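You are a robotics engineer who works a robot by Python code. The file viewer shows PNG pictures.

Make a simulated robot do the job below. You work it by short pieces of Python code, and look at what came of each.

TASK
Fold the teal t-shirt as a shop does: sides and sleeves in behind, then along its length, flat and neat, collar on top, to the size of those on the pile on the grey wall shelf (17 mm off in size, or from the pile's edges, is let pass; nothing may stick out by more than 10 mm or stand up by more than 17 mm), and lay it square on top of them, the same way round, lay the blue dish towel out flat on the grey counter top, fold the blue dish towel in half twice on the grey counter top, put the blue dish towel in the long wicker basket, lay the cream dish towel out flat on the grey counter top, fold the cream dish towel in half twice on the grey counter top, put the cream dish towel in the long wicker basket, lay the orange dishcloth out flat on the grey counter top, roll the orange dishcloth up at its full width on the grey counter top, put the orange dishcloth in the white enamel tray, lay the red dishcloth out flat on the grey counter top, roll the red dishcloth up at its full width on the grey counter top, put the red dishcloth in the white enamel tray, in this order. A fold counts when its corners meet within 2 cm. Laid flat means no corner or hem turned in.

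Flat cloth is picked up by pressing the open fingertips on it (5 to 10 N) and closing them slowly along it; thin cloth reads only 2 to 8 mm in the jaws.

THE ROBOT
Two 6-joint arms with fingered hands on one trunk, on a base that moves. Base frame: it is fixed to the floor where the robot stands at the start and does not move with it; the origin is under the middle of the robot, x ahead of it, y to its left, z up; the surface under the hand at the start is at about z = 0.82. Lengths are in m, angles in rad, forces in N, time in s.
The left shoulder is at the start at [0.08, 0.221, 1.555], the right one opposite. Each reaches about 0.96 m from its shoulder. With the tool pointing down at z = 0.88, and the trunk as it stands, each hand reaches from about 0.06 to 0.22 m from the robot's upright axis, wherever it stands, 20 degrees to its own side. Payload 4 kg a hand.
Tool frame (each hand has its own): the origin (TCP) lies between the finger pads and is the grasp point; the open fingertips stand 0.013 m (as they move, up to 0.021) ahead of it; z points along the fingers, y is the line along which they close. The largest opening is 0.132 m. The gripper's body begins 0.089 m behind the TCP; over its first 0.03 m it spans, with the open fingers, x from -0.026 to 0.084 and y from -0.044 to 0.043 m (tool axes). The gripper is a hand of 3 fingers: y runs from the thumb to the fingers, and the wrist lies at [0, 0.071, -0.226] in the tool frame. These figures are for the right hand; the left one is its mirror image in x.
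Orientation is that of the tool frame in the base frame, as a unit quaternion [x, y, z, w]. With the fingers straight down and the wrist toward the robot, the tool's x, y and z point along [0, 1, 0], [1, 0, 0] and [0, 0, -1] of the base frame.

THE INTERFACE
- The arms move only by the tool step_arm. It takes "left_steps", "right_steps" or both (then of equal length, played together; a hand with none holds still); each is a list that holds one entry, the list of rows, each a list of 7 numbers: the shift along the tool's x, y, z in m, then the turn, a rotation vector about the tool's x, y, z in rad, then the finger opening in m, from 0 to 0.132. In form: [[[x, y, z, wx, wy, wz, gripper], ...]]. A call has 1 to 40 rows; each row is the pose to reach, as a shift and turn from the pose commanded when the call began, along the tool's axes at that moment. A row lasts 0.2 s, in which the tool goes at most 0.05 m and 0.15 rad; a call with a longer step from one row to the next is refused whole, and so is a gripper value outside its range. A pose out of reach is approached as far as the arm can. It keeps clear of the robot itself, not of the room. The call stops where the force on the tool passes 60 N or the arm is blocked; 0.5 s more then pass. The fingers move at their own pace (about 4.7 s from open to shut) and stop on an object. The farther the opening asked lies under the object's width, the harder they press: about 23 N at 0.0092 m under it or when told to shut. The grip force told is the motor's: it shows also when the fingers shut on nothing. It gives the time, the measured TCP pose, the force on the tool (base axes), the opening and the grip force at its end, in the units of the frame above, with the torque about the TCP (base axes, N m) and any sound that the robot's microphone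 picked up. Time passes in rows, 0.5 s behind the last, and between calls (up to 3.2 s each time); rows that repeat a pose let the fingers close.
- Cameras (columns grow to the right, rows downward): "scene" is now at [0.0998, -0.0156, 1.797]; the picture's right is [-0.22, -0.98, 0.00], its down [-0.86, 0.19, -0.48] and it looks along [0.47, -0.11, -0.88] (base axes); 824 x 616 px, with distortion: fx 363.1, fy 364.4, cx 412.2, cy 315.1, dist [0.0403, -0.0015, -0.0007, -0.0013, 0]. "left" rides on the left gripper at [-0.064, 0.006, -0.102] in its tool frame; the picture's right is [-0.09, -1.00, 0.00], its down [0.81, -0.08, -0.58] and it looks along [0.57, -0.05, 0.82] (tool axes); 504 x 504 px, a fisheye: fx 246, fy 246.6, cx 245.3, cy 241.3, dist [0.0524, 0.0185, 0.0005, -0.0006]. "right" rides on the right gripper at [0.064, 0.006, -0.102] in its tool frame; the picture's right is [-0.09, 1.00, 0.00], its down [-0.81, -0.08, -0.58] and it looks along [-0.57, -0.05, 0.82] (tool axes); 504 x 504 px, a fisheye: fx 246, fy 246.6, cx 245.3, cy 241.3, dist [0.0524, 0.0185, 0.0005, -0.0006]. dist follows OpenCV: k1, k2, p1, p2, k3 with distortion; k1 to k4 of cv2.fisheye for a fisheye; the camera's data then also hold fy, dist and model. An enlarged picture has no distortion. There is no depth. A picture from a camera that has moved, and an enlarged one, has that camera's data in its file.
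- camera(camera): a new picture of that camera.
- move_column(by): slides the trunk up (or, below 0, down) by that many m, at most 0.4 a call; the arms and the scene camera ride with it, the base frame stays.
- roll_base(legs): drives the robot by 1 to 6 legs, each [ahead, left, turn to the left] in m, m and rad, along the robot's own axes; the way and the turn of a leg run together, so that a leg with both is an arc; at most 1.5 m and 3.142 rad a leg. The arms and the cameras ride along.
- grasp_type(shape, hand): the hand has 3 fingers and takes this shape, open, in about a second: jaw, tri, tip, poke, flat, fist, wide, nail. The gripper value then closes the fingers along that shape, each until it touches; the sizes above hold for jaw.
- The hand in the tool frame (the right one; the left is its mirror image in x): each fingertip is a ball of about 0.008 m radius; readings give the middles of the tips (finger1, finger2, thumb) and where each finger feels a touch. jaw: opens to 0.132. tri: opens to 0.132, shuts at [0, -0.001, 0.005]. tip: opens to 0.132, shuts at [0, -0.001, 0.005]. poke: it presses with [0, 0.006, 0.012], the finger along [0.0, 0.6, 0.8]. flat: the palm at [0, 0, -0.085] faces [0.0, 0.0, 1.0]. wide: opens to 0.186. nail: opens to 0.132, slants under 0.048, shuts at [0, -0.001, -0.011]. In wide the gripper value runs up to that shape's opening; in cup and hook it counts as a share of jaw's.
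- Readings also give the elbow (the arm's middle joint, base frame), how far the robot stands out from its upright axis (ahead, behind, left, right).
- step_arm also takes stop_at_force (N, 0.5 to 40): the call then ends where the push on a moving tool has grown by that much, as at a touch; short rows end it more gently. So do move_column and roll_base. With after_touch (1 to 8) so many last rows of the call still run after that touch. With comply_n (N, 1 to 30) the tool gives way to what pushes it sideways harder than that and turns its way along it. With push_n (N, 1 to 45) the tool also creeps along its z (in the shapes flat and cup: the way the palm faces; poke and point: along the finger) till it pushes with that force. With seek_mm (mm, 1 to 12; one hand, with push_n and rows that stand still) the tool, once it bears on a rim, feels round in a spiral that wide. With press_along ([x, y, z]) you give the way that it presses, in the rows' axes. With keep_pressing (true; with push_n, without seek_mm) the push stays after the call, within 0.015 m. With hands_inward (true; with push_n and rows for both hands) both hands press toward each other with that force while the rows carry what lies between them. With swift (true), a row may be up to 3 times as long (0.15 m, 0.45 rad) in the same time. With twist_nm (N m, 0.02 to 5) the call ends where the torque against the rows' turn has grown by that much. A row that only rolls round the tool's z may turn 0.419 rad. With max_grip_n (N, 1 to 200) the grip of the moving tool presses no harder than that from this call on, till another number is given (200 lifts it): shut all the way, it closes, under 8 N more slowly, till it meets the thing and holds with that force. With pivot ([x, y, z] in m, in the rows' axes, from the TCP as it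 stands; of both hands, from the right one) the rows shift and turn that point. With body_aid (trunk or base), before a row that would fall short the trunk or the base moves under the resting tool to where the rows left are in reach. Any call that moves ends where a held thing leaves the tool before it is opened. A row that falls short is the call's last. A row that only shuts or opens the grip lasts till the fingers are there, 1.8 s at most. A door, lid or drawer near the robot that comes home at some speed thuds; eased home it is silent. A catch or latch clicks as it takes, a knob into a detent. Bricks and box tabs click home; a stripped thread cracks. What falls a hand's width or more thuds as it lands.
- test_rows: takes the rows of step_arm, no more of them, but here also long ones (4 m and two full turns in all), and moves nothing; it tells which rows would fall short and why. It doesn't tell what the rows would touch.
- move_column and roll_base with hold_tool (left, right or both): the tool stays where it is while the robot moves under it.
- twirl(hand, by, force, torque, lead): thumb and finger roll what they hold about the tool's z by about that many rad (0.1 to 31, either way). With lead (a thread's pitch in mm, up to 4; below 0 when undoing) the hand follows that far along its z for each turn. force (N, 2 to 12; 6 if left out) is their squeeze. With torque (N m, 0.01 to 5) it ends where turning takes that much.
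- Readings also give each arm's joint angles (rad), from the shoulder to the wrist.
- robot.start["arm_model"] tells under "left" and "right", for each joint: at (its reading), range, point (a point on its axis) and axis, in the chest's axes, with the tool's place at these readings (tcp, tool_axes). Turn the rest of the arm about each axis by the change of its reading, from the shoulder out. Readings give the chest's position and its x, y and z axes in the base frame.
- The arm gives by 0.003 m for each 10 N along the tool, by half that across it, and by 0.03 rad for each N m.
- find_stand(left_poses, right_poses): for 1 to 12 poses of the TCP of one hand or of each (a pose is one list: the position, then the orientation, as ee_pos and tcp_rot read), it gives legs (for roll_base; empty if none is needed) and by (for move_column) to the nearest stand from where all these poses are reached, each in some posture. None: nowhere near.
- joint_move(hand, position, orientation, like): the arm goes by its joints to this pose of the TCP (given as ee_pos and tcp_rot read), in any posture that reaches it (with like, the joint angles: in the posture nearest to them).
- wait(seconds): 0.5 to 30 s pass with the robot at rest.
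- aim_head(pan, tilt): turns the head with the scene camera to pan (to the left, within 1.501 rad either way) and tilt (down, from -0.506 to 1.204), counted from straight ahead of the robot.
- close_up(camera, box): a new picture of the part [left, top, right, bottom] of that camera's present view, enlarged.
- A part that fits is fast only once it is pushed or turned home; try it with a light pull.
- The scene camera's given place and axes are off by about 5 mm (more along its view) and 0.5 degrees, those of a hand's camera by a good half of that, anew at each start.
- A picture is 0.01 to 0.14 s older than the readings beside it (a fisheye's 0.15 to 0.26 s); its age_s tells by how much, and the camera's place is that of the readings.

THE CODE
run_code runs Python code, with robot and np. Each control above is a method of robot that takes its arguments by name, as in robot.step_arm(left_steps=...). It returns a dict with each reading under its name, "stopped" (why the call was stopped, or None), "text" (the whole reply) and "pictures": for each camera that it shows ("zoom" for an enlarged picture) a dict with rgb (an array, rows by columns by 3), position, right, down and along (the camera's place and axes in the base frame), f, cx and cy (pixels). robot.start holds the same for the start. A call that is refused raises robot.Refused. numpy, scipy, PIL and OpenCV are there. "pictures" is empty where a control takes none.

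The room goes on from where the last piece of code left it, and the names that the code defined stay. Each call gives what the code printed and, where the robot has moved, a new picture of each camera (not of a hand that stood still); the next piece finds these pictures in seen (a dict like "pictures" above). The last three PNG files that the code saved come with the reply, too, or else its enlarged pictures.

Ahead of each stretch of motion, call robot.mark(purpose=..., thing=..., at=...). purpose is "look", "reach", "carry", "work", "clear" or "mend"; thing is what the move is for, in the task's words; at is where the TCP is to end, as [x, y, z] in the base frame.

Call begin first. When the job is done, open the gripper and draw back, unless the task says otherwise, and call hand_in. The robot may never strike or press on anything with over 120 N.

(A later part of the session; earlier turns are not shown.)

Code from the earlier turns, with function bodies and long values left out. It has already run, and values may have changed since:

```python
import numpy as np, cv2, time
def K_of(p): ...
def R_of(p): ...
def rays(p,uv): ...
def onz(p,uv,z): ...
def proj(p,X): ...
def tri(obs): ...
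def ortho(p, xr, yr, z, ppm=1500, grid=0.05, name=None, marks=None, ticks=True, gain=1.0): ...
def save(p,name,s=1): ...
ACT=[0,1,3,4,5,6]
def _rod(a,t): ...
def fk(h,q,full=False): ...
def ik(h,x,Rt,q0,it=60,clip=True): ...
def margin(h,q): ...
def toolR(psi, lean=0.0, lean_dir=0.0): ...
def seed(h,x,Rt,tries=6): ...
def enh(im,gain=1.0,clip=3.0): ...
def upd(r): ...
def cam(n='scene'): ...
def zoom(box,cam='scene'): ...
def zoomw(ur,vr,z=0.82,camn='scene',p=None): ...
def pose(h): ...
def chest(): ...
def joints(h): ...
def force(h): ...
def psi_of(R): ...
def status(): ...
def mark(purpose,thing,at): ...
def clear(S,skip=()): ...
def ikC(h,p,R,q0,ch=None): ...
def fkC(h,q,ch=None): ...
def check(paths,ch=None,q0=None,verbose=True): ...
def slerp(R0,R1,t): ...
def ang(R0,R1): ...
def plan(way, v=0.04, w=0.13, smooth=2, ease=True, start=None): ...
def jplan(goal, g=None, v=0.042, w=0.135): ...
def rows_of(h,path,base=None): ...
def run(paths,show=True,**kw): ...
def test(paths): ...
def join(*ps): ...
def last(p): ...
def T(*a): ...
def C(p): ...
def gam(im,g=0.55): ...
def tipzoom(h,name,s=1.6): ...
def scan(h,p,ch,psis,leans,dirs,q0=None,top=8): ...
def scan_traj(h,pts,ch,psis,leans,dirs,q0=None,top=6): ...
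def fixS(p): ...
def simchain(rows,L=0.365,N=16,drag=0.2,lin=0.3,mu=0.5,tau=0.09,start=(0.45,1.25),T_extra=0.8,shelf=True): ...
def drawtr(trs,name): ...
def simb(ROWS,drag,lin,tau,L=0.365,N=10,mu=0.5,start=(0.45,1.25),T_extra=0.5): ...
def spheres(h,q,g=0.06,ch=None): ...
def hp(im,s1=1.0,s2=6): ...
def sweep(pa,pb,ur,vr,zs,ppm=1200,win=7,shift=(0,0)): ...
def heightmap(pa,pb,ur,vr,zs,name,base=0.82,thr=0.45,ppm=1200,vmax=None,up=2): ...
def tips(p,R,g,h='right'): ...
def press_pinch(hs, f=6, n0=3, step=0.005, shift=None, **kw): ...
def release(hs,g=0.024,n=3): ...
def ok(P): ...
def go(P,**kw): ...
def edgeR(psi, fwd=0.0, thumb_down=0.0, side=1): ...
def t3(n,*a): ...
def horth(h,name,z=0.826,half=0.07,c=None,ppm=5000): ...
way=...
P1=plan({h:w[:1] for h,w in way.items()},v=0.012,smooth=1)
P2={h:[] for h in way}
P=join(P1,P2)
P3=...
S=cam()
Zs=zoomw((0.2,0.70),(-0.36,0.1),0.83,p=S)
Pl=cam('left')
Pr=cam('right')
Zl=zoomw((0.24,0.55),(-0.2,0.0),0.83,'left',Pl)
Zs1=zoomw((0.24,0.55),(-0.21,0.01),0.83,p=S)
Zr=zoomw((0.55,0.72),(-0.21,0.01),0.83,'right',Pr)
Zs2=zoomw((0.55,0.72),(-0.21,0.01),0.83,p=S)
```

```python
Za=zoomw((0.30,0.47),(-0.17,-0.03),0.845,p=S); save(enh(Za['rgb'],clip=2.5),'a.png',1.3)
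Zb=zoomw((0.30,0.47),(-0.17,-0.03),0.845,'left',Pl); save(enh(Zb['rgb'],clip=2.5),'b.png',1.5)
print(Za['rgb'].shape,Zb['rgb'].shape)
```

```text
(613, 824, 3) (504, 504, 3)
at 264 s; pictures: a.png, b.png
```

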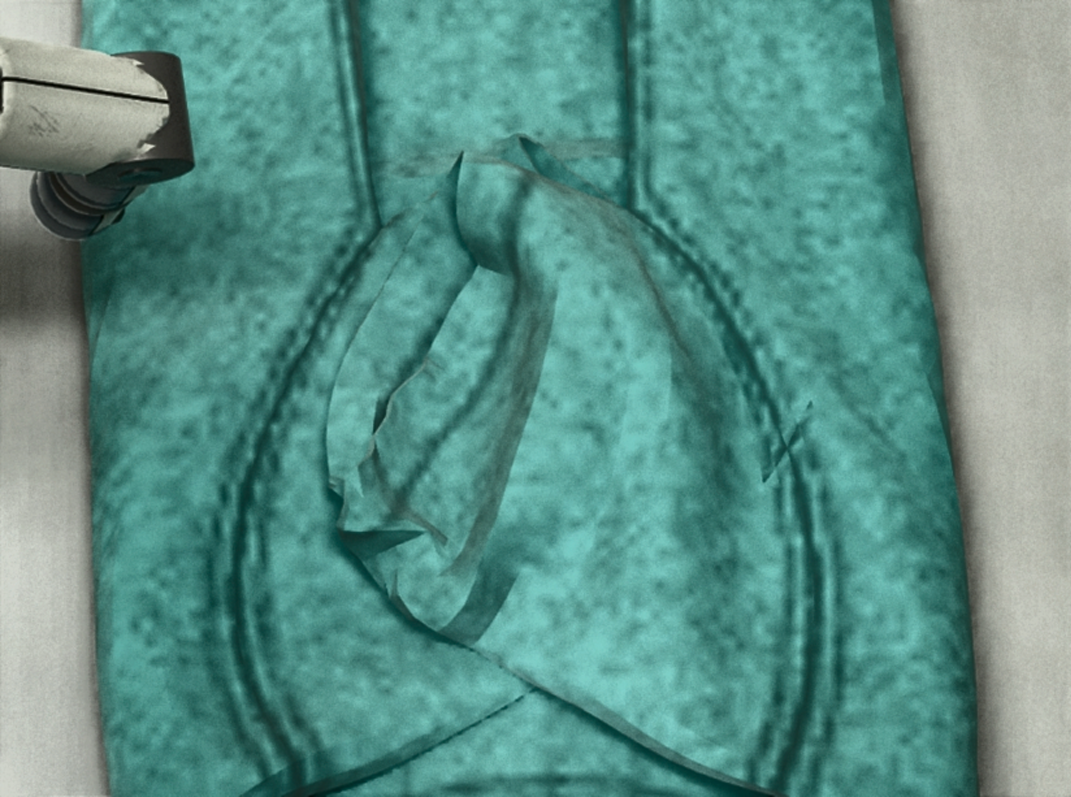

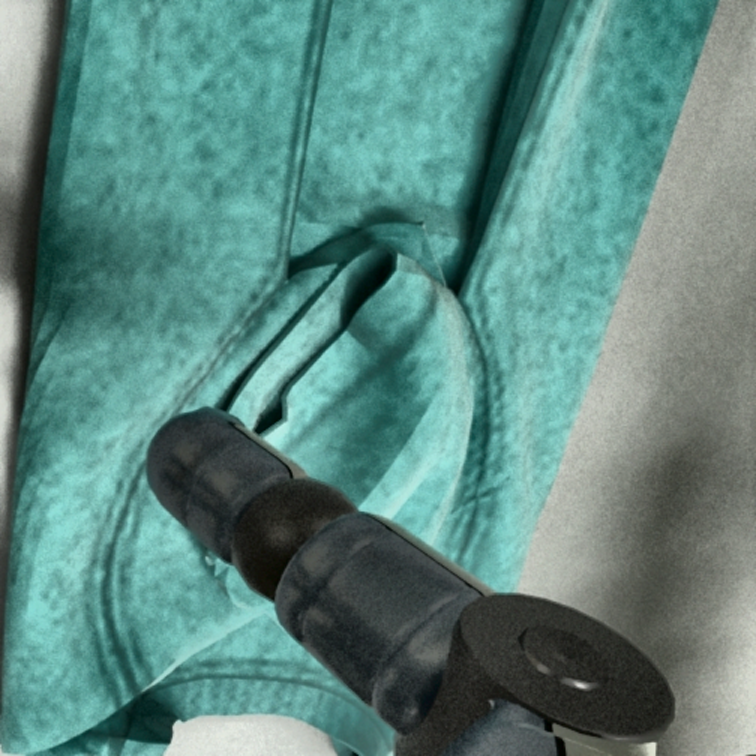

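```python
ch=chest()
for h,V,s in (('left',-0.04,1),('right',-0.157,-1)):
    for psi in (140,150,160,170,180):
        out=[]
        q=joints(h)
        for p,l in (((0.66,V,0.833),0),((0.66,V,0.833),-5),((0.60,V,0.88),10),((0.47,V,0.96),10),((0.30,V,0.86),0),((0.30,V,0.84),10)):
            R=toolR(s*psi,abs(l),0 if l>=0 else 180)
            q,e=ikC(h,p,R,q,ch)
            out.append('%s m%.2f c%.3f'%('OK' if e<1e-3 else 'XX',margin(h,q),clear(spheres(h,q,0.02,ch))[0])+' q7 %.2f'%q[ACT][-1])
        print(h,psi,' | '.join(out))
print([ (j['range']) for j in robot.start['arm_model']['left']['joints']] if 'joints' in robot.start['arm_model']['left'] else robot.start['arm_model']['left'])
```

```text
left 140 OK m0.35 c0.023 q7 2.65 | OK m0.34 c0.020 q7 2.66 | OK m0.29 c0.021 q7 2.71 | OK m0.14 c0.083 q7 2.86 | XX m0.00 c0.056 q7 3.00 | XX m0.00 c0.029 q7 3.00
left 150 OK m0.14 c0.023 q7 2.86 | OK m0.13 c0.019 q7 2.87 | OK m0.09 c0.028 q7 2.91 | XX m0.00 c0.089 q7 3.00 | XX m0.00 c0.059 q7 3.00 | XX m0.00 c0.039 q7 3.00
left 160 XX m0.00 c0.023 q7 3.00 | XX m0.00 c0.018 q7 3.00 | XX m0.00 c0.032 q7 3.00 | XX m0.00 c0.086 q7 3.00 | XX m0.00 c0.065 q7 3.00 | XX m0.00 c0.054 q7 3.00
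left 170 XX m0.00 c0.021 q7 3.00 | XX m0.00 c0.016 q7 3.00 | XX m0.00 c0.031 q7 3.00 | XX m0.00 c0.082 q7 3.00 | XX m0.00 c0.071 q7 3.00 | XX m0.00 c0.068 q7 3.00
left 180 XX m0.00 c0.016 q7 3.00 | XX m0.00 c0.012 q7 3.00 | XX m0.00 c0.025 q7 3.00 | XX m0.00 c0.076 q7 3.00 | XX m0.00 c0.078 q7 3.00 | XX m0.00 c0.080 q7 3.00
right 140 OK m0.48 c0.023 q7 2.53 | OK m0.46 c0.019 q7 2.54 | OK m0.42 c0.021 q7 2.59 | OK m0.26 c0.083 q7 2.74 | OK m0.15 c0.056 q7 2.85 | OK m0.17 c0.027 q7 2.84
right 150 OK m0.26 c0.023 q7 2.74 | OK m0.25 c0.019 q7 2.75 | OK m0.22 c0.028 q7 2.79 | OK m0.10 c0.089 q7 2.91 | XX m0.00 c0.056 q7 3.00 | XX m0.00 c0.027 q7 3.00
right 160 OK m0.04 c0.023 q7 2.96 | OK m0.04 c0.018 q7 2.96 | OK m0.00 c0.032 q7 3.00 | XX m0.00 c0.089 q7 3.00 | XX m0.00 c0.058 q7 3.00 | XX m0.00 c0.034 q7 3.00
right 170 XX m0.00 c0.022 q7 3.00 | XX m0.00 c0.017 q7 3.00 | XX m0.00 c0.033 q7 3.00 | XX m0.00 c0.086 q7 3.00 | XX m0.00 c0.064 q7 3.00 | XX m0.00 c0.048 q7 3.00
right 180 XX m0.00 c0.019 q7 3.00 | XX m0.00 c0.014 q7 3.00 | XX m0.00 c0.029 q7 3.00 | XX m0.00 c0.081 q7 3.00 | XX m0.00 c0.070 q7 3.00 | XX m0.00 c0.063 q7 3.00
{'at': [0.00035, -0.07383, 0.0, 1.75301, -0.00017, -1.87605, 0.00035], 'range': [[-1.8675, 1.8675], [-1.15192, 2.16421], [0.0, 0.0], [0.03491, 2.56563], [-2.86234, 2.86234], [-2.00713, 2.00713], [-3.00197, 3.00197]], 'point': [[0.0758, 0.2217, 0.1038], [0.0761, 0.2216, 0.0002], [0.0681, 0.2215, -0.112], [0.0873, 0.2214, -0.3765], [0.2002, 0.2215, -0.4021], [0.4314, 0.2216, -0.3763], [0.4179, 0.2215, -0.445]], 'axis': [[-0.0025, 0.0005, 1.0], [0.0004, -1.0, 0.0005], [0.0, 0.0, 0.0], [0.0004, -1.0, 0.0005], [-0.9938, -0.0004, -0.1108], [0.0004, -1.0, 0.0003], [0.193, 0.0004, 0.9812]], 'slides': [False, False, False, False, False, False, False], 'tcp':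 [0.4784, 0.2215, -0.608], 'tool_axes': [[-0.0007, 1.0, -0.0002], [0.8757, 0.0008, 0.4829], [0.4829, 0.0001, -0.8757]]}
at 264 s; pictures: none, as the robot has not moved
```

```python
c0,Rc0=chest()
def chH(H,dU=0,dV=0,hd=None):
    c=c0.copy(); c[2]=H; c[0]+=dU; c[1]+=dV
    return c,(Rc0 if hd is None else _rod(np.array([0,0,1.]),np.radians(hd)))
for H in (1.336,1.40,1.46):
  for h,V,s in (('left',-0.04,1),('right',-0.157,-1)):
    for psi in (0,20,35,50,65):
        out=[]
        q=joints(h).copy(); q[-1]=np.radians(psi)
        for p,l in (((0.66,V,0.833),3),((0.66,V,0.833),10),((0.30,V,0.86),5),((0.30,V,0.84),15)):
            R=edgeR(s*psi,0,l)
            q,e=ikC(h,p,R,q,chH(H))
            cl=clear(spheres(h,q,0.02,chH(H)))
            out.append('%s m%.2f c%.3f%s q6 %.2f'%('OK' if e<1e-3 else 'XX',margin(h,q),cl[0],cl[1][:5],q[5]))
        print(H,h,psi,' | '.join(out))
```

```text
1.336 left 0 XX m0.11 c-0.029fore/ q6 -1.87 | XX m0.14 c-0.056wrist q6 1.87 | XX m0.00 c0.096tknuc q6 2.01 | XX m0.00 c0.036tknuc q6 2.01
1.336 left 20 XX m0.02 c-0.033fore/ q6 -1.76 | XX m0.10 c-0.056wrist q6 -1.91 | XX m0.00 c0.078wrist q6 -2.01 | XX m0.00 c0.084tknuc q6 -2.01
1.336 left 35 XX m0.18 c-0.028fore/ q6 -1.73 | OK m0.16 c0.006fore/ q6 -1.85 | XX m0.00 c0.061tknuc q6 -2.01 | XX m0.00 c0.022tknuc q6 -2.01
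1.336 left 50 OK m0.25 c0.002fore/ q6 -1.75 | OK m0.24 c0.009fore/ q6 -1.77 | XX m0.00 c0.054tknuc q6 -2.01 | XX m0.00 c0.020tknuc q6 -2.01
1.336 left 65 OK m0.33 c0.014fore/ q6 -1.68 | OK m0.33 c0.012fore/ q6 -1.67 | OK m0.06 c0.051tknuc q6 -1.95 | OK m0.10 c0.020tknuc q6 -1.91
1.336 right 0 XX m0.00 c-0.013fore/ q6 -2.01 | XX m0.08 c-0.009fore/ q6 -1.93 | XX m0.00 c0.116tknuc q6 -2.01 | XX m0.00 c0.042tknuc q6 -2.01
1.336 right 20 XX m0.03 c-0.011fore/ q6 -1.98 | XX m0.12 c-0.007fore/ q6 -1.89 | XX m0.00 c0.083tknuc q6 -2.01 | XX m0.00 c0.031tknuc q6 -2.01
1.336 right 35 XX m0.12 c-0.008fore/ q6 -1.88 | XX m0.22 c-0.006fore/ q6 -1.79 | XX m0.00 c0.068tknuc q6 -2.01 | XX m0.00 c0.025tknuc q6 -2.01
1.336 right 50 XX m0.00 c-0.021fore/ q6 -1.58 | XX m0.22 c-0.011fore/ q6 -1.60 | XX m0.00 c0.059tknuc q6 -2.01 | XX m0.00 c0.022tknuc q6 -2.01
1.336 right 65 XX m0.28 c-0.005fore/ q6 -1.57 | OK m0.38 c-0.003fore/ q6 -1.56 | XX m0.00 c0.053tknuc q6 -2.01 | OK m0.02 c0.020tknuc q6 -1.99
1.4 left 0 XX m0.03 c-0.038fore/ q6 -1.76 | XX m0.03 c-0.033fore/ q6 -1.64 | XX m0.00 c0.108fknuc q6 0.89 | XX m0.00 c0.047fknuc q6 0.83
1.4 left 20 XX m0.00 c-0.037fore/ q6 -1.67 | XX m0.00 c-0.033fore/ q6 -1.56 | XX m0.00 c0.213wrist q6 -1.90 | XX m0.00 c0.208wrist q6 -1.64
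1.4 left 35 XX m0.00 c-0.034fore/ q6 -1.58 | XX m0.00 c-0.034fore/ q6 -1.47 | XX m0.00 c0.206wrist q6 -1.71 | XX m0.00 c0.201wrist q6 -1.70
1.4 left 50 XX m0.00 c-0.029fore/ q6 -1.46 | XX m0.25 c-0.018fore/ q6 -1.49 | OK m0.07 c0.051tknuc q6 -1.94 | OK m0.17 c0.020tknuc q6 -1.84
1.4 left 65 XX m0.07 c-0.021fore/ q6 -1.36 | OK m0.01 c-0.026fore/ q6 -1.26 | XX m0.00 c0.193cam/w q6 -1.40 | XX m0.00 c0.187wrist q6 -1.65
1.4 right 0 XX m0.04 c-0.033fore/ q6 -1.97 | XX m0.16 c-0.028fore/ q6 -1.85 | XX m0.00 c0.058tknuc q6 -2.01 | XX m0.00 c0.018tknuc q6 -2.01
1.4 right 20 XX m0.11 c-0.031fore/ q6 -1.90 | XX m0.22 c-0.026fore/ q6 -1.79 | XX m0.00 c0.052tknuc q6 -2.01 | XX m0.00 c0.018tknuc q6 -2.01
1.4 right 35 XX m0.15 c-0.035fore/ q6 -1.67 | XX m0.15 c-0.033fore/ q6 -1.58 | XX m0.00 c0.223wrist q6 -1.83 | XX m0.00 c0.218wrist q6 -1.72
1.4 right 50 XX m0.05 c-0.037fore/ q6 -1.53 | XX m0.05 c-0.036fore/ q6 -1.44 | XX m0.00 c0.219wrist q6 -1.62 | XX m0.00 c0.214wrist q6 -1.76
1.4 right 65 XX m0.00 c-0.035fore/ q6 -1.38 | XX m0.00 c-0.036fore/ q6 -1.31 | XX m0.00 c0.203palm/ q6 -1.44 | XX m0.00 c0.212wrist q6 -1.75
1.46 left 0 XX m0.00 c-0.050fore/ q6 -1.67 | XX m0.00 c-0.050fore/ q6 -1.55 | XX m0.00 c0.111fknuc q6 0.90 | XX m0.00 c0.049fknuc q6 0.84
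1.46 left 20 XX m0.00 c-0.050fore/ q6 -1.60 | XX m0.00 c-0.050fore/ q6 -1.48 | XX m0.00 c0.212wrist q6 -1.92 | XX m0.00 c0.207wrist q6 -1.53
1.46 left 35 XX m0.00 c-0.050fore/ q6 -1.51 | XX m0.00 c-0.050fore/ q6 -1.40 | XX m0.00 c0.206wrist q6 -1.74 | XX m0.00 c0.199wrist q6 -1.62
1.46 left 50 XX m0.00 c-0.050fore/ q6 -1.39 | XX m0.00 c-0.049fore/ q6 -1.30 | XX m0.00 c0.200wrist q6 -1.54 | XX m0.00 c0.192wrist q6 -1.66
1.46 left 65 XX m0.00 c-0.045fore/ q6 -1.26 | XX m0.00 c-0.046fore/ q6 -1.19 | XX m0.00 c0.195cam/w q6 -1.43 | XX m0.00 c0.186wrist q6 -1.58
1.46 right 0 XX m0.11 c-0.032fore/ q6 -1.90 | XX m0.23 c-0.028fore/ q6 -1.77 | XX m0.00 c0.041tknuc q6 -2.01 | XX m0.00 c0.018tknuc q6 -2.01
1.46 right 20 XX m0.15 c-0.042fore/ q6 -1.67 | XX m0.15 c-0.037fore/ q6 -1.56 | XX m0.00 c0.227wrist q6 -1.99 | XX m0.00 c0.222wrist q6 -1.50
1.46 right 35 XX m0.05 c-0.043fore/ q6 -1.57 | XX m0.05 c-0.039fore/ q6 -1.46 | XX m0.00 c0.223wrist q6 -1.80 | XX m0.00 c0.217wrist q6 -1.70
1.46 right 50 XX m0.00 c-0.042fore/ q6 -1.44 | XX m0.00 c-0.038fore/ q6 -1.35 | XX m0.00 c0.219wrist q6 -1.59 | XX m0.00 c0.214wrist q6 -1.76
1.46 right 65 XX m0.00 c-0.040fore/ q6 -1.31 | XX m0.00 c-0.037fore/ q6 -1.24 | XX m0.00 c0.205palm/ q6 -1.46 | XX m0.00 c0.211wrist q6 -1.71
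at 264 s; pictures: none, as the robot has not moved
```

```python
Zs2=zoomw((0.62,0.70),(-0.2,0.0),0.835,p=S); save(enh(Zs2['rgb'],clip=2),'a.png',1.3)
Zr=zoomw((0.62,0.70),(-0.2,0.0),0.835,'right',Pr); save(enh(Zr['rgb'],clip=2),'b.png',2)
Zs3=zoomw((0.24,0.33),(-0.2,0.0),0.835,p=S); 
Zl=zoomw((0.24,0.33),(-0.2,0.0),0.835,'left',Pl)
a=cv2.resize(enh(Zs3['rgb'],clip=2),None,fx=1,fy=1); b=cv2.resize(enh(Zl['rgb'],clip=2),None,fx=1.2,fy=1.2)
Hh=max(a.shape[0],b.shape[0]); im=np.zeros((Hh,a.shape[1]+b.shape[1],3),np.uint8); im[:a.shape[0],:a.shape[1]]=a; im[:b.shape[0],a.shape[1]:]=b; save(im,'c.png'); print(a.shape,b.shape)
```

```text
(613, 824, 3) (605, 605, 3)
at 264 s; pictures: a.png, b.png, c.png
```

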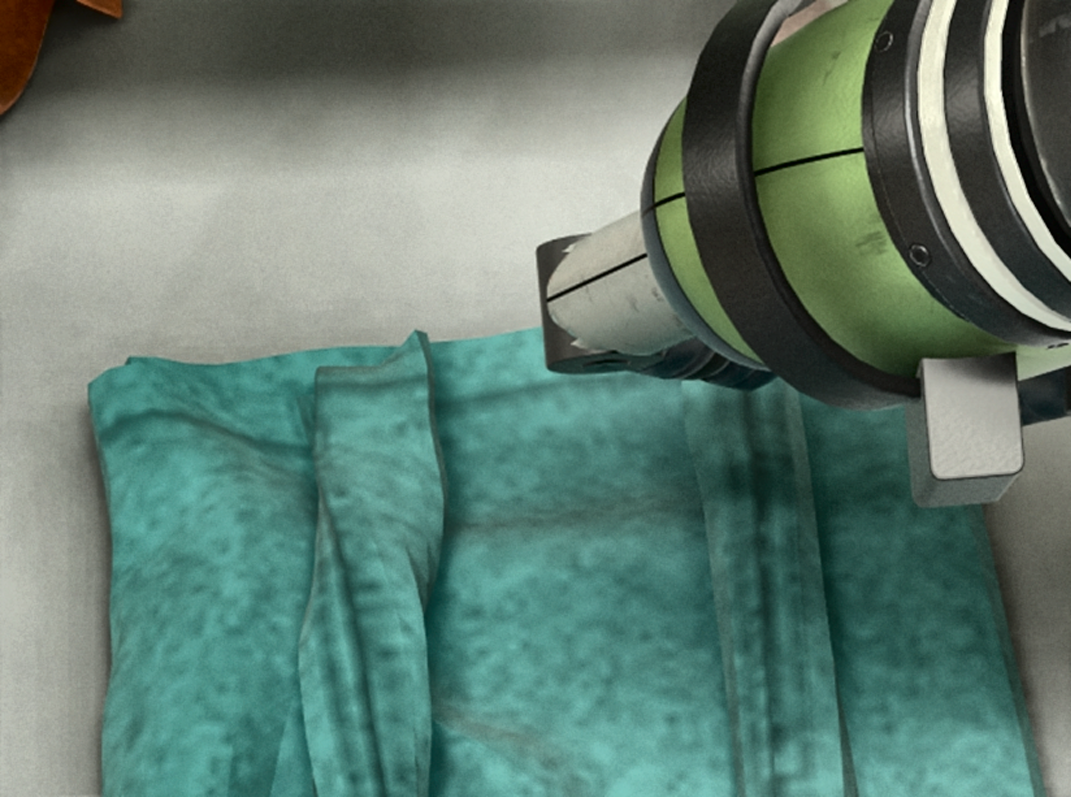

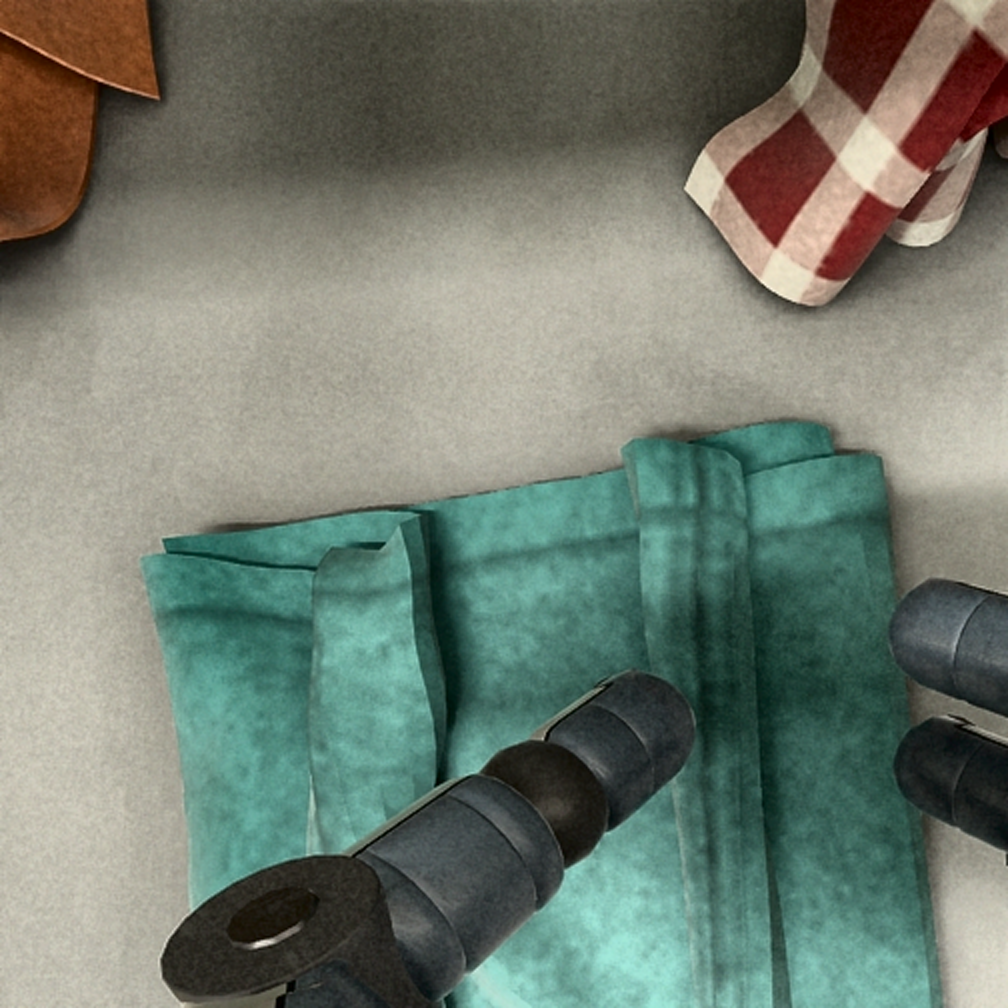

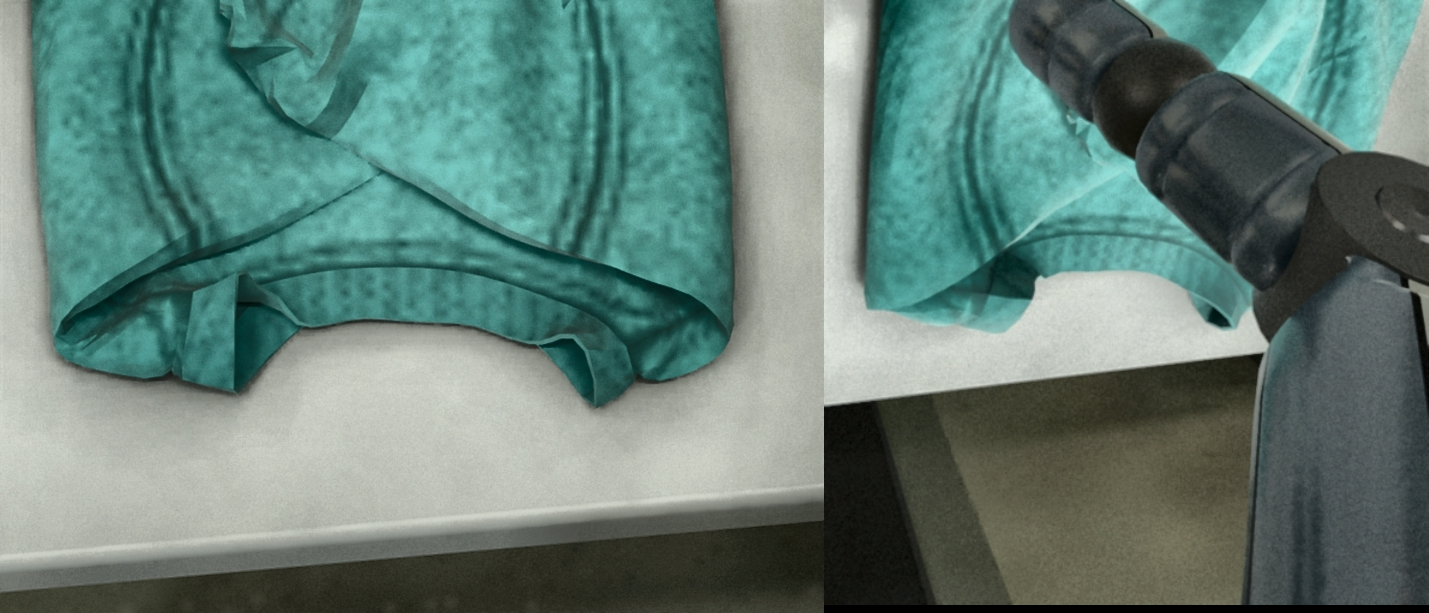

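```python
t3('hemL outer',(Zs2,(89,384),1.3),(Zr,(142,556),2))
t3('hemL inner ply',(Zs2,(128,357),1.3),(Zr,(163,538),2))
t3('flapL tip',(Zs2,(417,331),1.3),(Zr,(402,524),2))
t3('flapL roll',(Zs2,(318,367),1.3),(Zr,(328,549),2))
for uv in ((882,457),(800,420),(640,438),(560,480)):
    print(uv,[onz(Zr,np.array(uv)/2,z).round(3) for z in (0.824,0.835,0.845)])
t3('collarR',(Zs3,(598,406),1),(Zl,(1232-824,329),1.2))
t3('collarL',(Zs3,(236,392),1),(Zl,(1003-824,332),1.2))
t3('shoulderL',(Zs3,(57,350),1),(Zl,(868-824,306),1.2))
for uv in ((598,406),(236,392),(57,350),(728,355),(420,322)): print(uv,onz(Zs3,uv,0.826).round(3))
```

```text
hemL outer [ 0.669  -0.0171  0.8341] 0.0014
hemL inner ply [ 0.6716 -0.0252  0.8377] 0.0016
flapL tip [ 0.6681 -0.0809  0.844 ] 0.0014
flapL roll [ 0.6659 -0.0614  0.8382] 0.0014
(882, 457) [array([ 0.677, -0.181,  0.824]), array([ 0.674, -0.18 ,  0.835]), array([ 0.671, -0.179,  0.845])]
(800, 420) [array([ 0.687, -0.164,  0.824]), array([ 0.683, -0.164,  0.835]), array([ 0.68 , -0.164,  0.845])]
(640, 438) [array([ 0.686, -0.128,  0.824]), array([ 0.683, -0.13 ,  0.835]), array([ 0.679, -0.132,  0.845])]
(560, 480) [array([ 0.679, -0.109,  0.824]), array([ 0.676, -0.112,  0.835]), array([ 0.673, -0.116,  0.845])]
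collarR [ 0.2567 -0.1483  0.8341] 0.0035
collarL [ 0.2668 -0.0574  0.8338] 0.0016
shoulderL [ 0.2814 -0.0119  0.8319] 0.0002
(598, 406) [ 0.257 -0.146  0.826]
(236, 392) [ 0.268 -0.056  0.826]
(57, 350) [ 0.283 -0.011  0.826]
(728, 355) [ 0.267 -0.181  0.826]
(420, 322) [ 0.282 -0.104  0.826]
at 264 s; pictures: none, as the robot has not moved
```

```python
RL=edgeR(149,0,7); RR=edgeR(-153,0,7)
mark('reach','teal t-shirt',(0.662,-0.044,0.846))
way={'left':[((0.57,-0.02,0.895),toolR(135,14,0),0.036),((0.645,-0.04,0.862),edgeR(148,0,0),0.036),((0.662,-0.044,0.849),RL,0.036)],
     'right':[((0.635,-0.165,0.878),toolR(-135,18,0),0.036),((0.662,-0.158,0.860),edgeR(-152,0,0),0.036),((0.671,-0.156,0.849),RR,0.036)]}
P=plan(way,v=[0.04,0.03,0.015],smooth=1.5)
r_=check(P); print(ok(P))
```

```text
chk left n 13 err 0.0000 [] jmargin 0.13 dq 0.16 clear -0.008 wrist/shelf@9 q [-0.2   0.63  1.13  0.15 -1.2   2.87]
 chk right n 13 err 0.0001 [] jmargin 0.17 dq 0.14 clear -0.003 wrist/shelf@9 q [-0.28  0.75  0.91  0.17 -1.11  2.83]
 arms apart 0.005 palm/palm@12
True
at 264 s; pictures: scene
```

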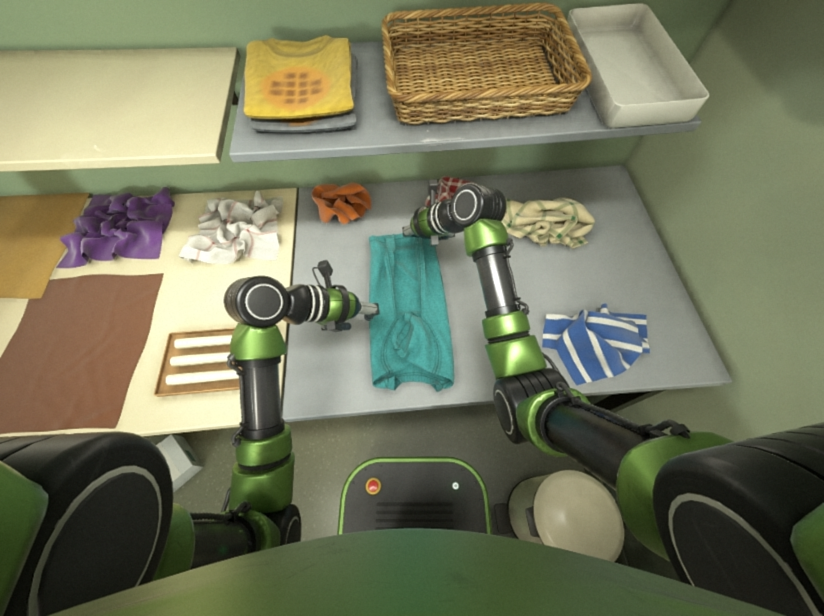

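```python
def leanR(psi,fw,lf):
    return toolR(psi,float(np.hypot(fw,lf)),float(np.degrees(np.arctan2(lf,fw))))
RL=leanR(149,-7,-3); RR=leanR(-153,-7,3)
way={'left':[((0.58,-0.015,0.893),leanR(135,16,-5),0.036),((0.660,-0.040,0.867),leanR(148,15,-3),0.036),((0.662,-0.043,0.853),leanR(149,3,-3),0.036),((0.662,-0.043,0.844),RL,0.036)],
     'right':[((0.640,-0.168,0.882),leanR(-135,24,3),0.036),((0.669,-0.160,0.867),leanR(-152,16,3),0.036),((0.671,-0.157,0.853),leanR(-153,3,3),0.036),((0.671,-0.157,0.844),RR,0.036)]}
P=plan(way,v=[0.04,0.03,0.012,0.012],smooth=1.2)
for h in way: print([t.round(3) for t in tips(*P[h][-1])])
r_=check(P); print(ok(P))
```

```text
[array([ 0.633, -0.04 ,  0.842]), array([ 0.645, -0.02 ,  0.84 ]), array([ 0.685, -0.057,  0.838])]
[array([ 0.653, -0.179,  0.84 ]), array([ 0.642, -0.158,  0.842]), array([ 0.694, -0.144,  0.838])]
 chk left n 14 err 0.0000 [] jmargin 0.15 dq 0.13 clear 0.008 wrist/shelf@12 q [-0.15  0.61  1.13  0.28 -1.18  2.85]
 chk right n 14 err 0.0001 [] jmargin 0.21 dq 0.16 clear 0.008 wrist/shelf@12 q [-0.24  0.75  0.9   0.3  -1.09  2.79]
 arms apart 0.032 palm/palm@13
True
at 264 s; pictures: scene
```

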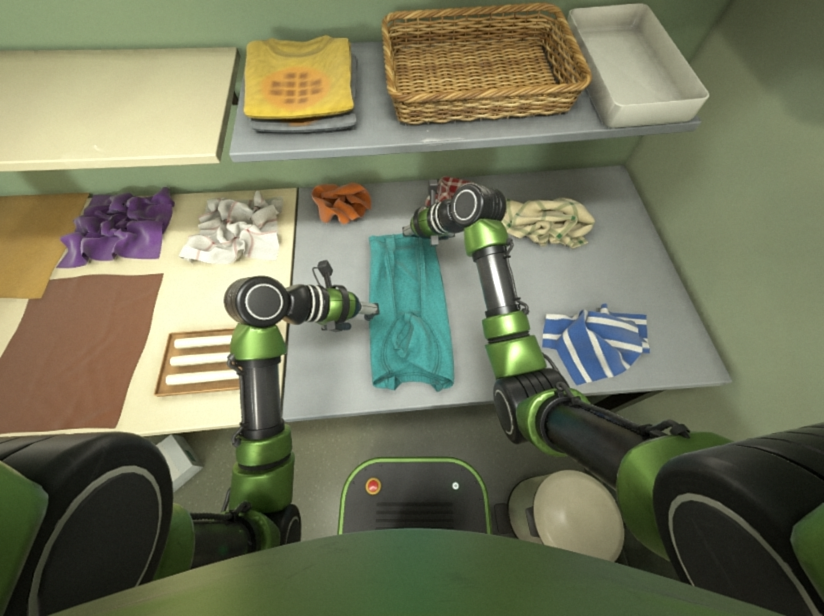

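```python
for h,d in (('left',-0.003),('right',0.004)):
    way[h]=[(np.array(p)+[0,d,0],R,g) for p,R,g in way[h]]
P=plan(way,v=[0.04,0.03,0.012,0.012],smooth=1.2)
go(P,minclear=0.004)
horth('left','a.png',z=0.83,half=0.055); horth('right','b.png',z=0.83,half=0.055)
```

```text
chk left n 14 err 0.0000 [] jmargin 0.15 dq 0.13 clear 0.008 wrist/shelf@12 q [-0.16  0.61  1.13  0.27 -1.18  2.85]
 chk right n 14 err 0.0001 [] jmargin 0.20 dq 0.16 clear 0.008 wrist/shelf@12 q [-0.24  0.75  0.89  0.29 -1.09  2.8 ]
 arms apart 0.025 palm/palm@13
left [ 0.6623 -0.0463  0.8439] psi 149 z [-0.12 -0.05 -0.99] F [-0.3 -0.3  0.9] w 0.0355 g 0.0 q [-0.16  0.6   1.16  0.27 -1.19  2.86]
right [ 0.6702 -0.1527  0.8443] psi -153 z [-0.12  0.06 -0.99] F [ 0.7 -0.1  0.7] w 0.0341 g 0.1 q [-0.25  0.72  0.94  0.29 -1.11  2.82]
chest [-0.0377 -0.0678  1.336 ] hd -5.1 t 267.6 stopped None
at 268 s; pictures: scene, right, left, a.png, b.png
```

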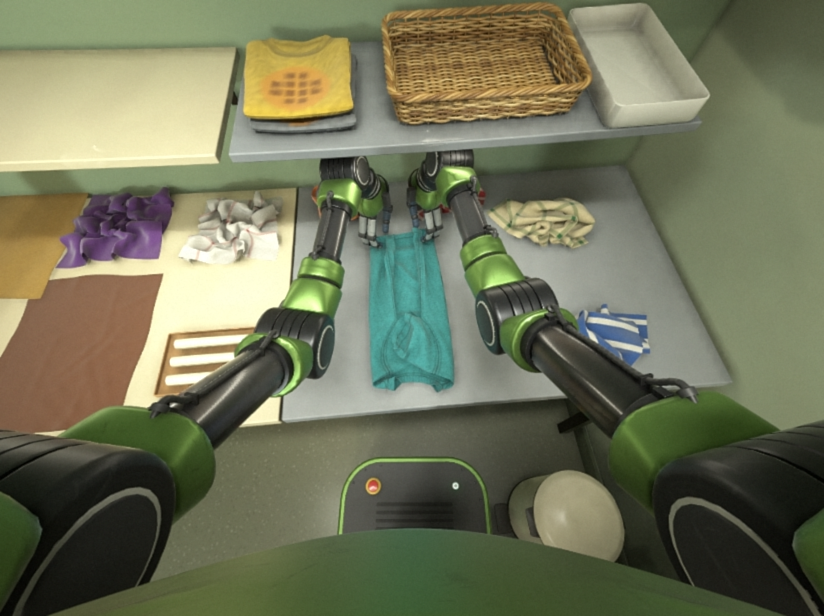

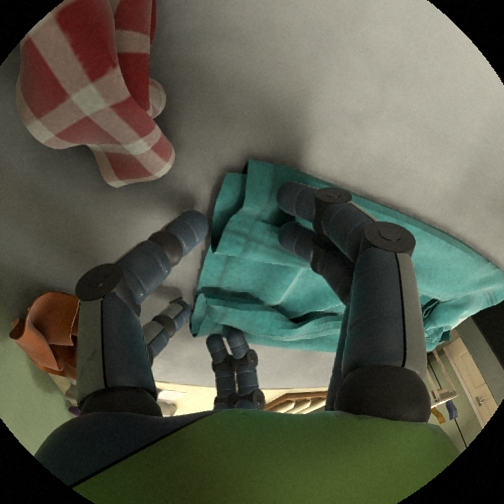

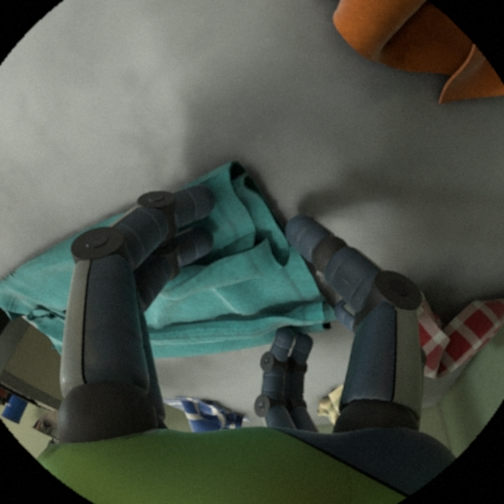

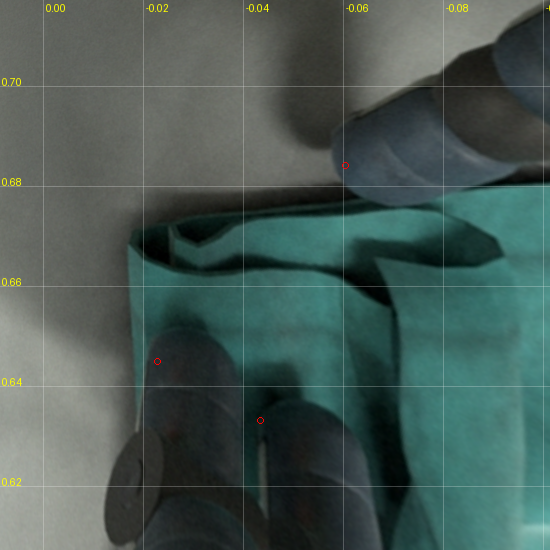

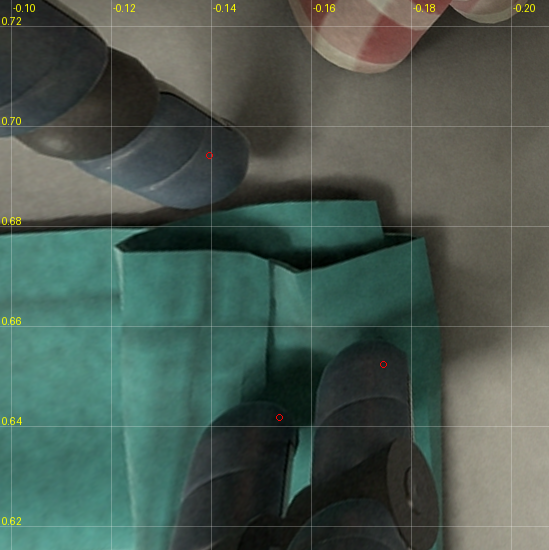

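```python
mark('work','teal t-shirt',(0.662,-0.046,0.836))
press_pinch(['left','right'],f=6,n0=4)
a=tipzoom('left','a.png'); b=tipzoom('right','b.png')
```

```text
left [ 0.6609 -0.0466  0.8339] psi 149 z [-0.12 -0.05 -0.99] F [-1.3  0.6  7. ] w 0.0125 g 8.9 q [-0.16  0.6   1.13  0.27 -1.16  2.85]
right [ 0.6694 -0.1517  0.8349] psi -153 z [-0.12  0.05 -0.99] F [ 0.  -0.5  6.1] w 0.0125 g 8.9 q [-0.25  0.73  0.91  0.29 -1.08  2.81]
chest [-0.0394 -0.0679  1.3361] hd -5.1 t 272.5 stopped None
left tips [[-0.0125, 0.0102, 0.0025], [0.012, 0.0107, 0.0033], [-0.0003, -0.0085, 0.0006]]
right tips [[0.0122, 0.0102, 0.0025], [-0.0121, 0.0099, 0.0028], [-0.0002, -0.0077, 0.001]]
at 273 s; pictures: scene, right, left, a.png, b.png
```

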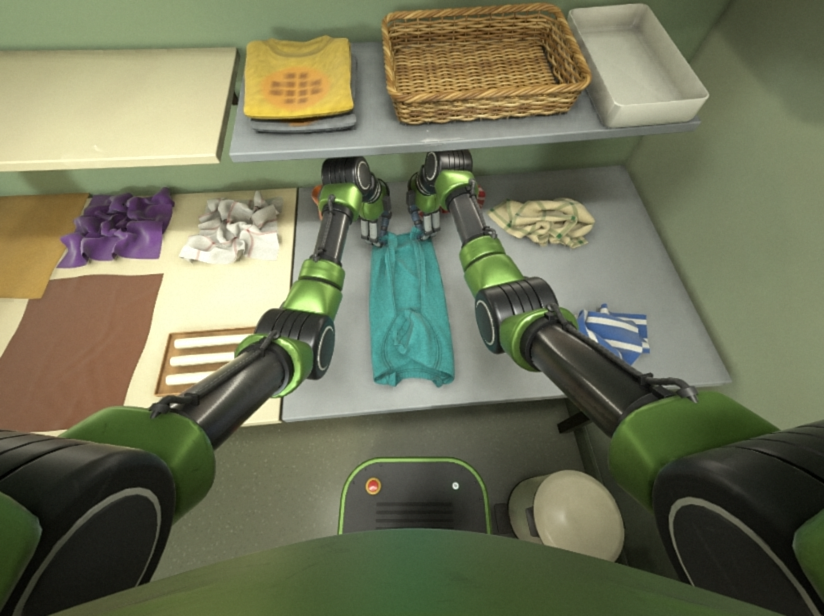

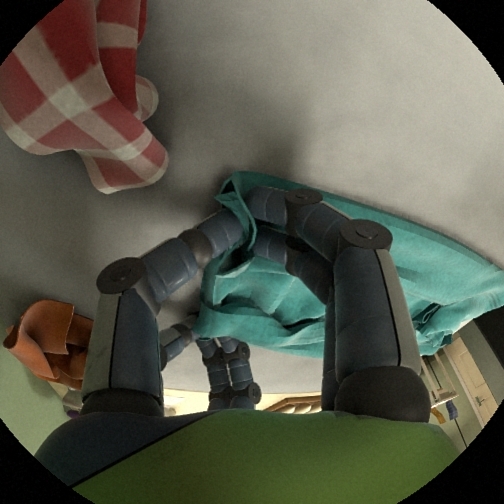

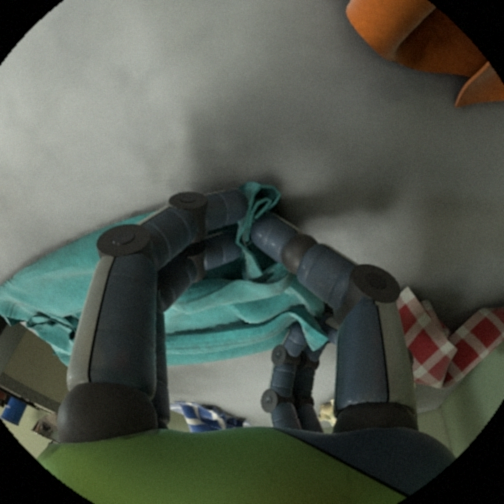

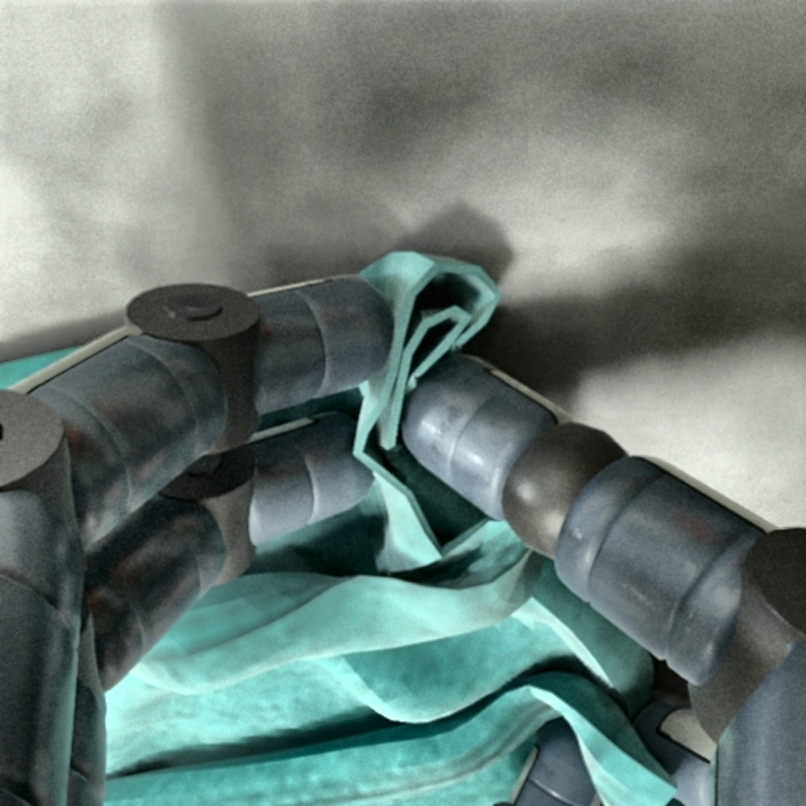

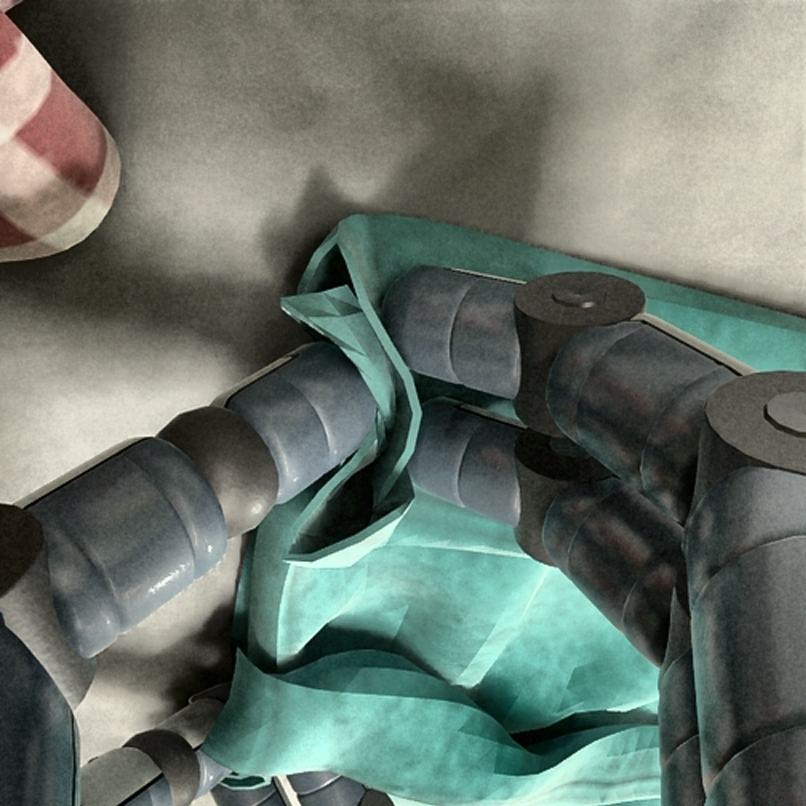

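```python
mark('work','teal t-shirt',(0.325,-0.045,0.885))
pts=[(0.655,0.845,4,149),(0.635,0.870,14,148),(0.575,0.930,14,144),(0.50,0.972,10,139),(0.43,0.965,4,135),(0.365,0.925,-2,131),(0.335,0.892,-5,129)]
way={'left':[],'right':[]}
for i,(U,z,l,ps) in enumerate(pts):
    f=(0.66-U)/(0.66-0.335)
    way['left'].append(((U,-0.0465+0.003*f,z),leanR(ps,l,-3-4*f),0))
    way['right'].append(((U+0.008-0.016*f,-0.152+0.0*f,z),leanR(-(ps+4+6*f),l,3+4*f),0))
P=plan(way,v=[0.015,0.02,0.03,0.03,0.03,0.025,0.02],smooth=1.5)
r_=check(P); print(ok(P))
```

```text
chk left n 19 err 0.0001 [] jmargin 0.14 dq 0.15 clear 0.016 wrist/shelf@2 q [-0.31 -0.19  2.33  0.43 -1.51  2.82]
 chk right n 19 err 0.0001 [] jmargin 0.13 dq 0.18 clear 0.015 wrist/shelf@2 q [-0.33 -0.16  2.31  0.41 -1.53  2.84]
 arms apart 0.017 tknuckle/tknuckle@18
True
at 273 s; pictures: scene
```

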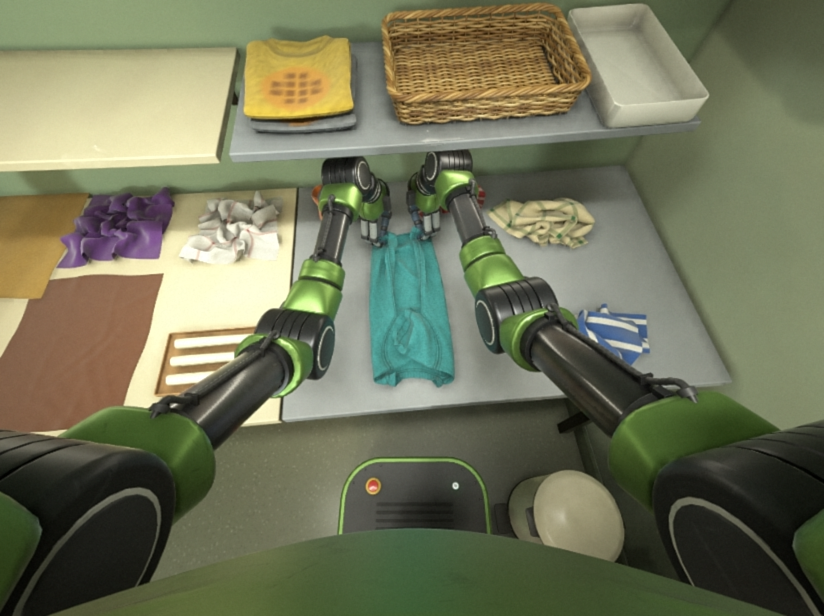

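```python
way={'left':[],'right':[]}
for i,(U,z,l,ps) in enumerate(pts):
    f=(0.66-U)/(0.66-0.335)
    way['left'].append(((U,-0.0465+0.003*f,z),leanR(ps,l,-3-9*f),0))
    way['right'].append(((U+0.008-0.016*f,-0.152+0.0*f,z),leanR(-(ps+4+6*f),l,3+9*f),0))
P=plan(way,v=[0.015,0.02,0.03,0.03,0.03,0.025,0.02],smooth=1.5)
go(P)
S=cam(); Zs=zoomw((0.2,0.60),(-0.3,0.1),0.83,p=S); ortho(Zs,(0.2,0.60),(-0.3,0.1),0.84,2200,name='b.png')
```

```text
chk left n 19 err 0.0001 [] jmargin 0.14 dq 0.15 clear 0.016 wrist/shelf@2 q [-0.25 -0.22  2.33  0.53 -1.46  2.78]
 chk right n 19 err 0.0001 [] jmargin 0.12 dq 0.18 clear 0.015 wrist/shelf@2 q [-0.27 -0.18  2.3   0.52 -1.5   2.81]
 arms apart 0.023 tknuckle/tknuckle@18
left [ 0.335  -0.0429  0.8898] psi 130 z [-0.09 -0.21 -0.97] F [-0.5 -1.2  0.2] w 0.0056 g 4.1 q [-0.24 -0.23  2.33  0.53 -1.45  2.78]
right [ 0.327  -0.1541  0.8899] psi -139 z [-0.09  0.21 -0.97] F [2.2 0.6 0.6] w 0.0043 g 3.7 q [-0.26 -0.19  2.31  0.52 -1.49  2.81]
chest [-0.0406 -0.0678  1.336 ] hd -5.1 t 276.9 stopped None
at 277 s; pictures: scene, right, left, b.png
```

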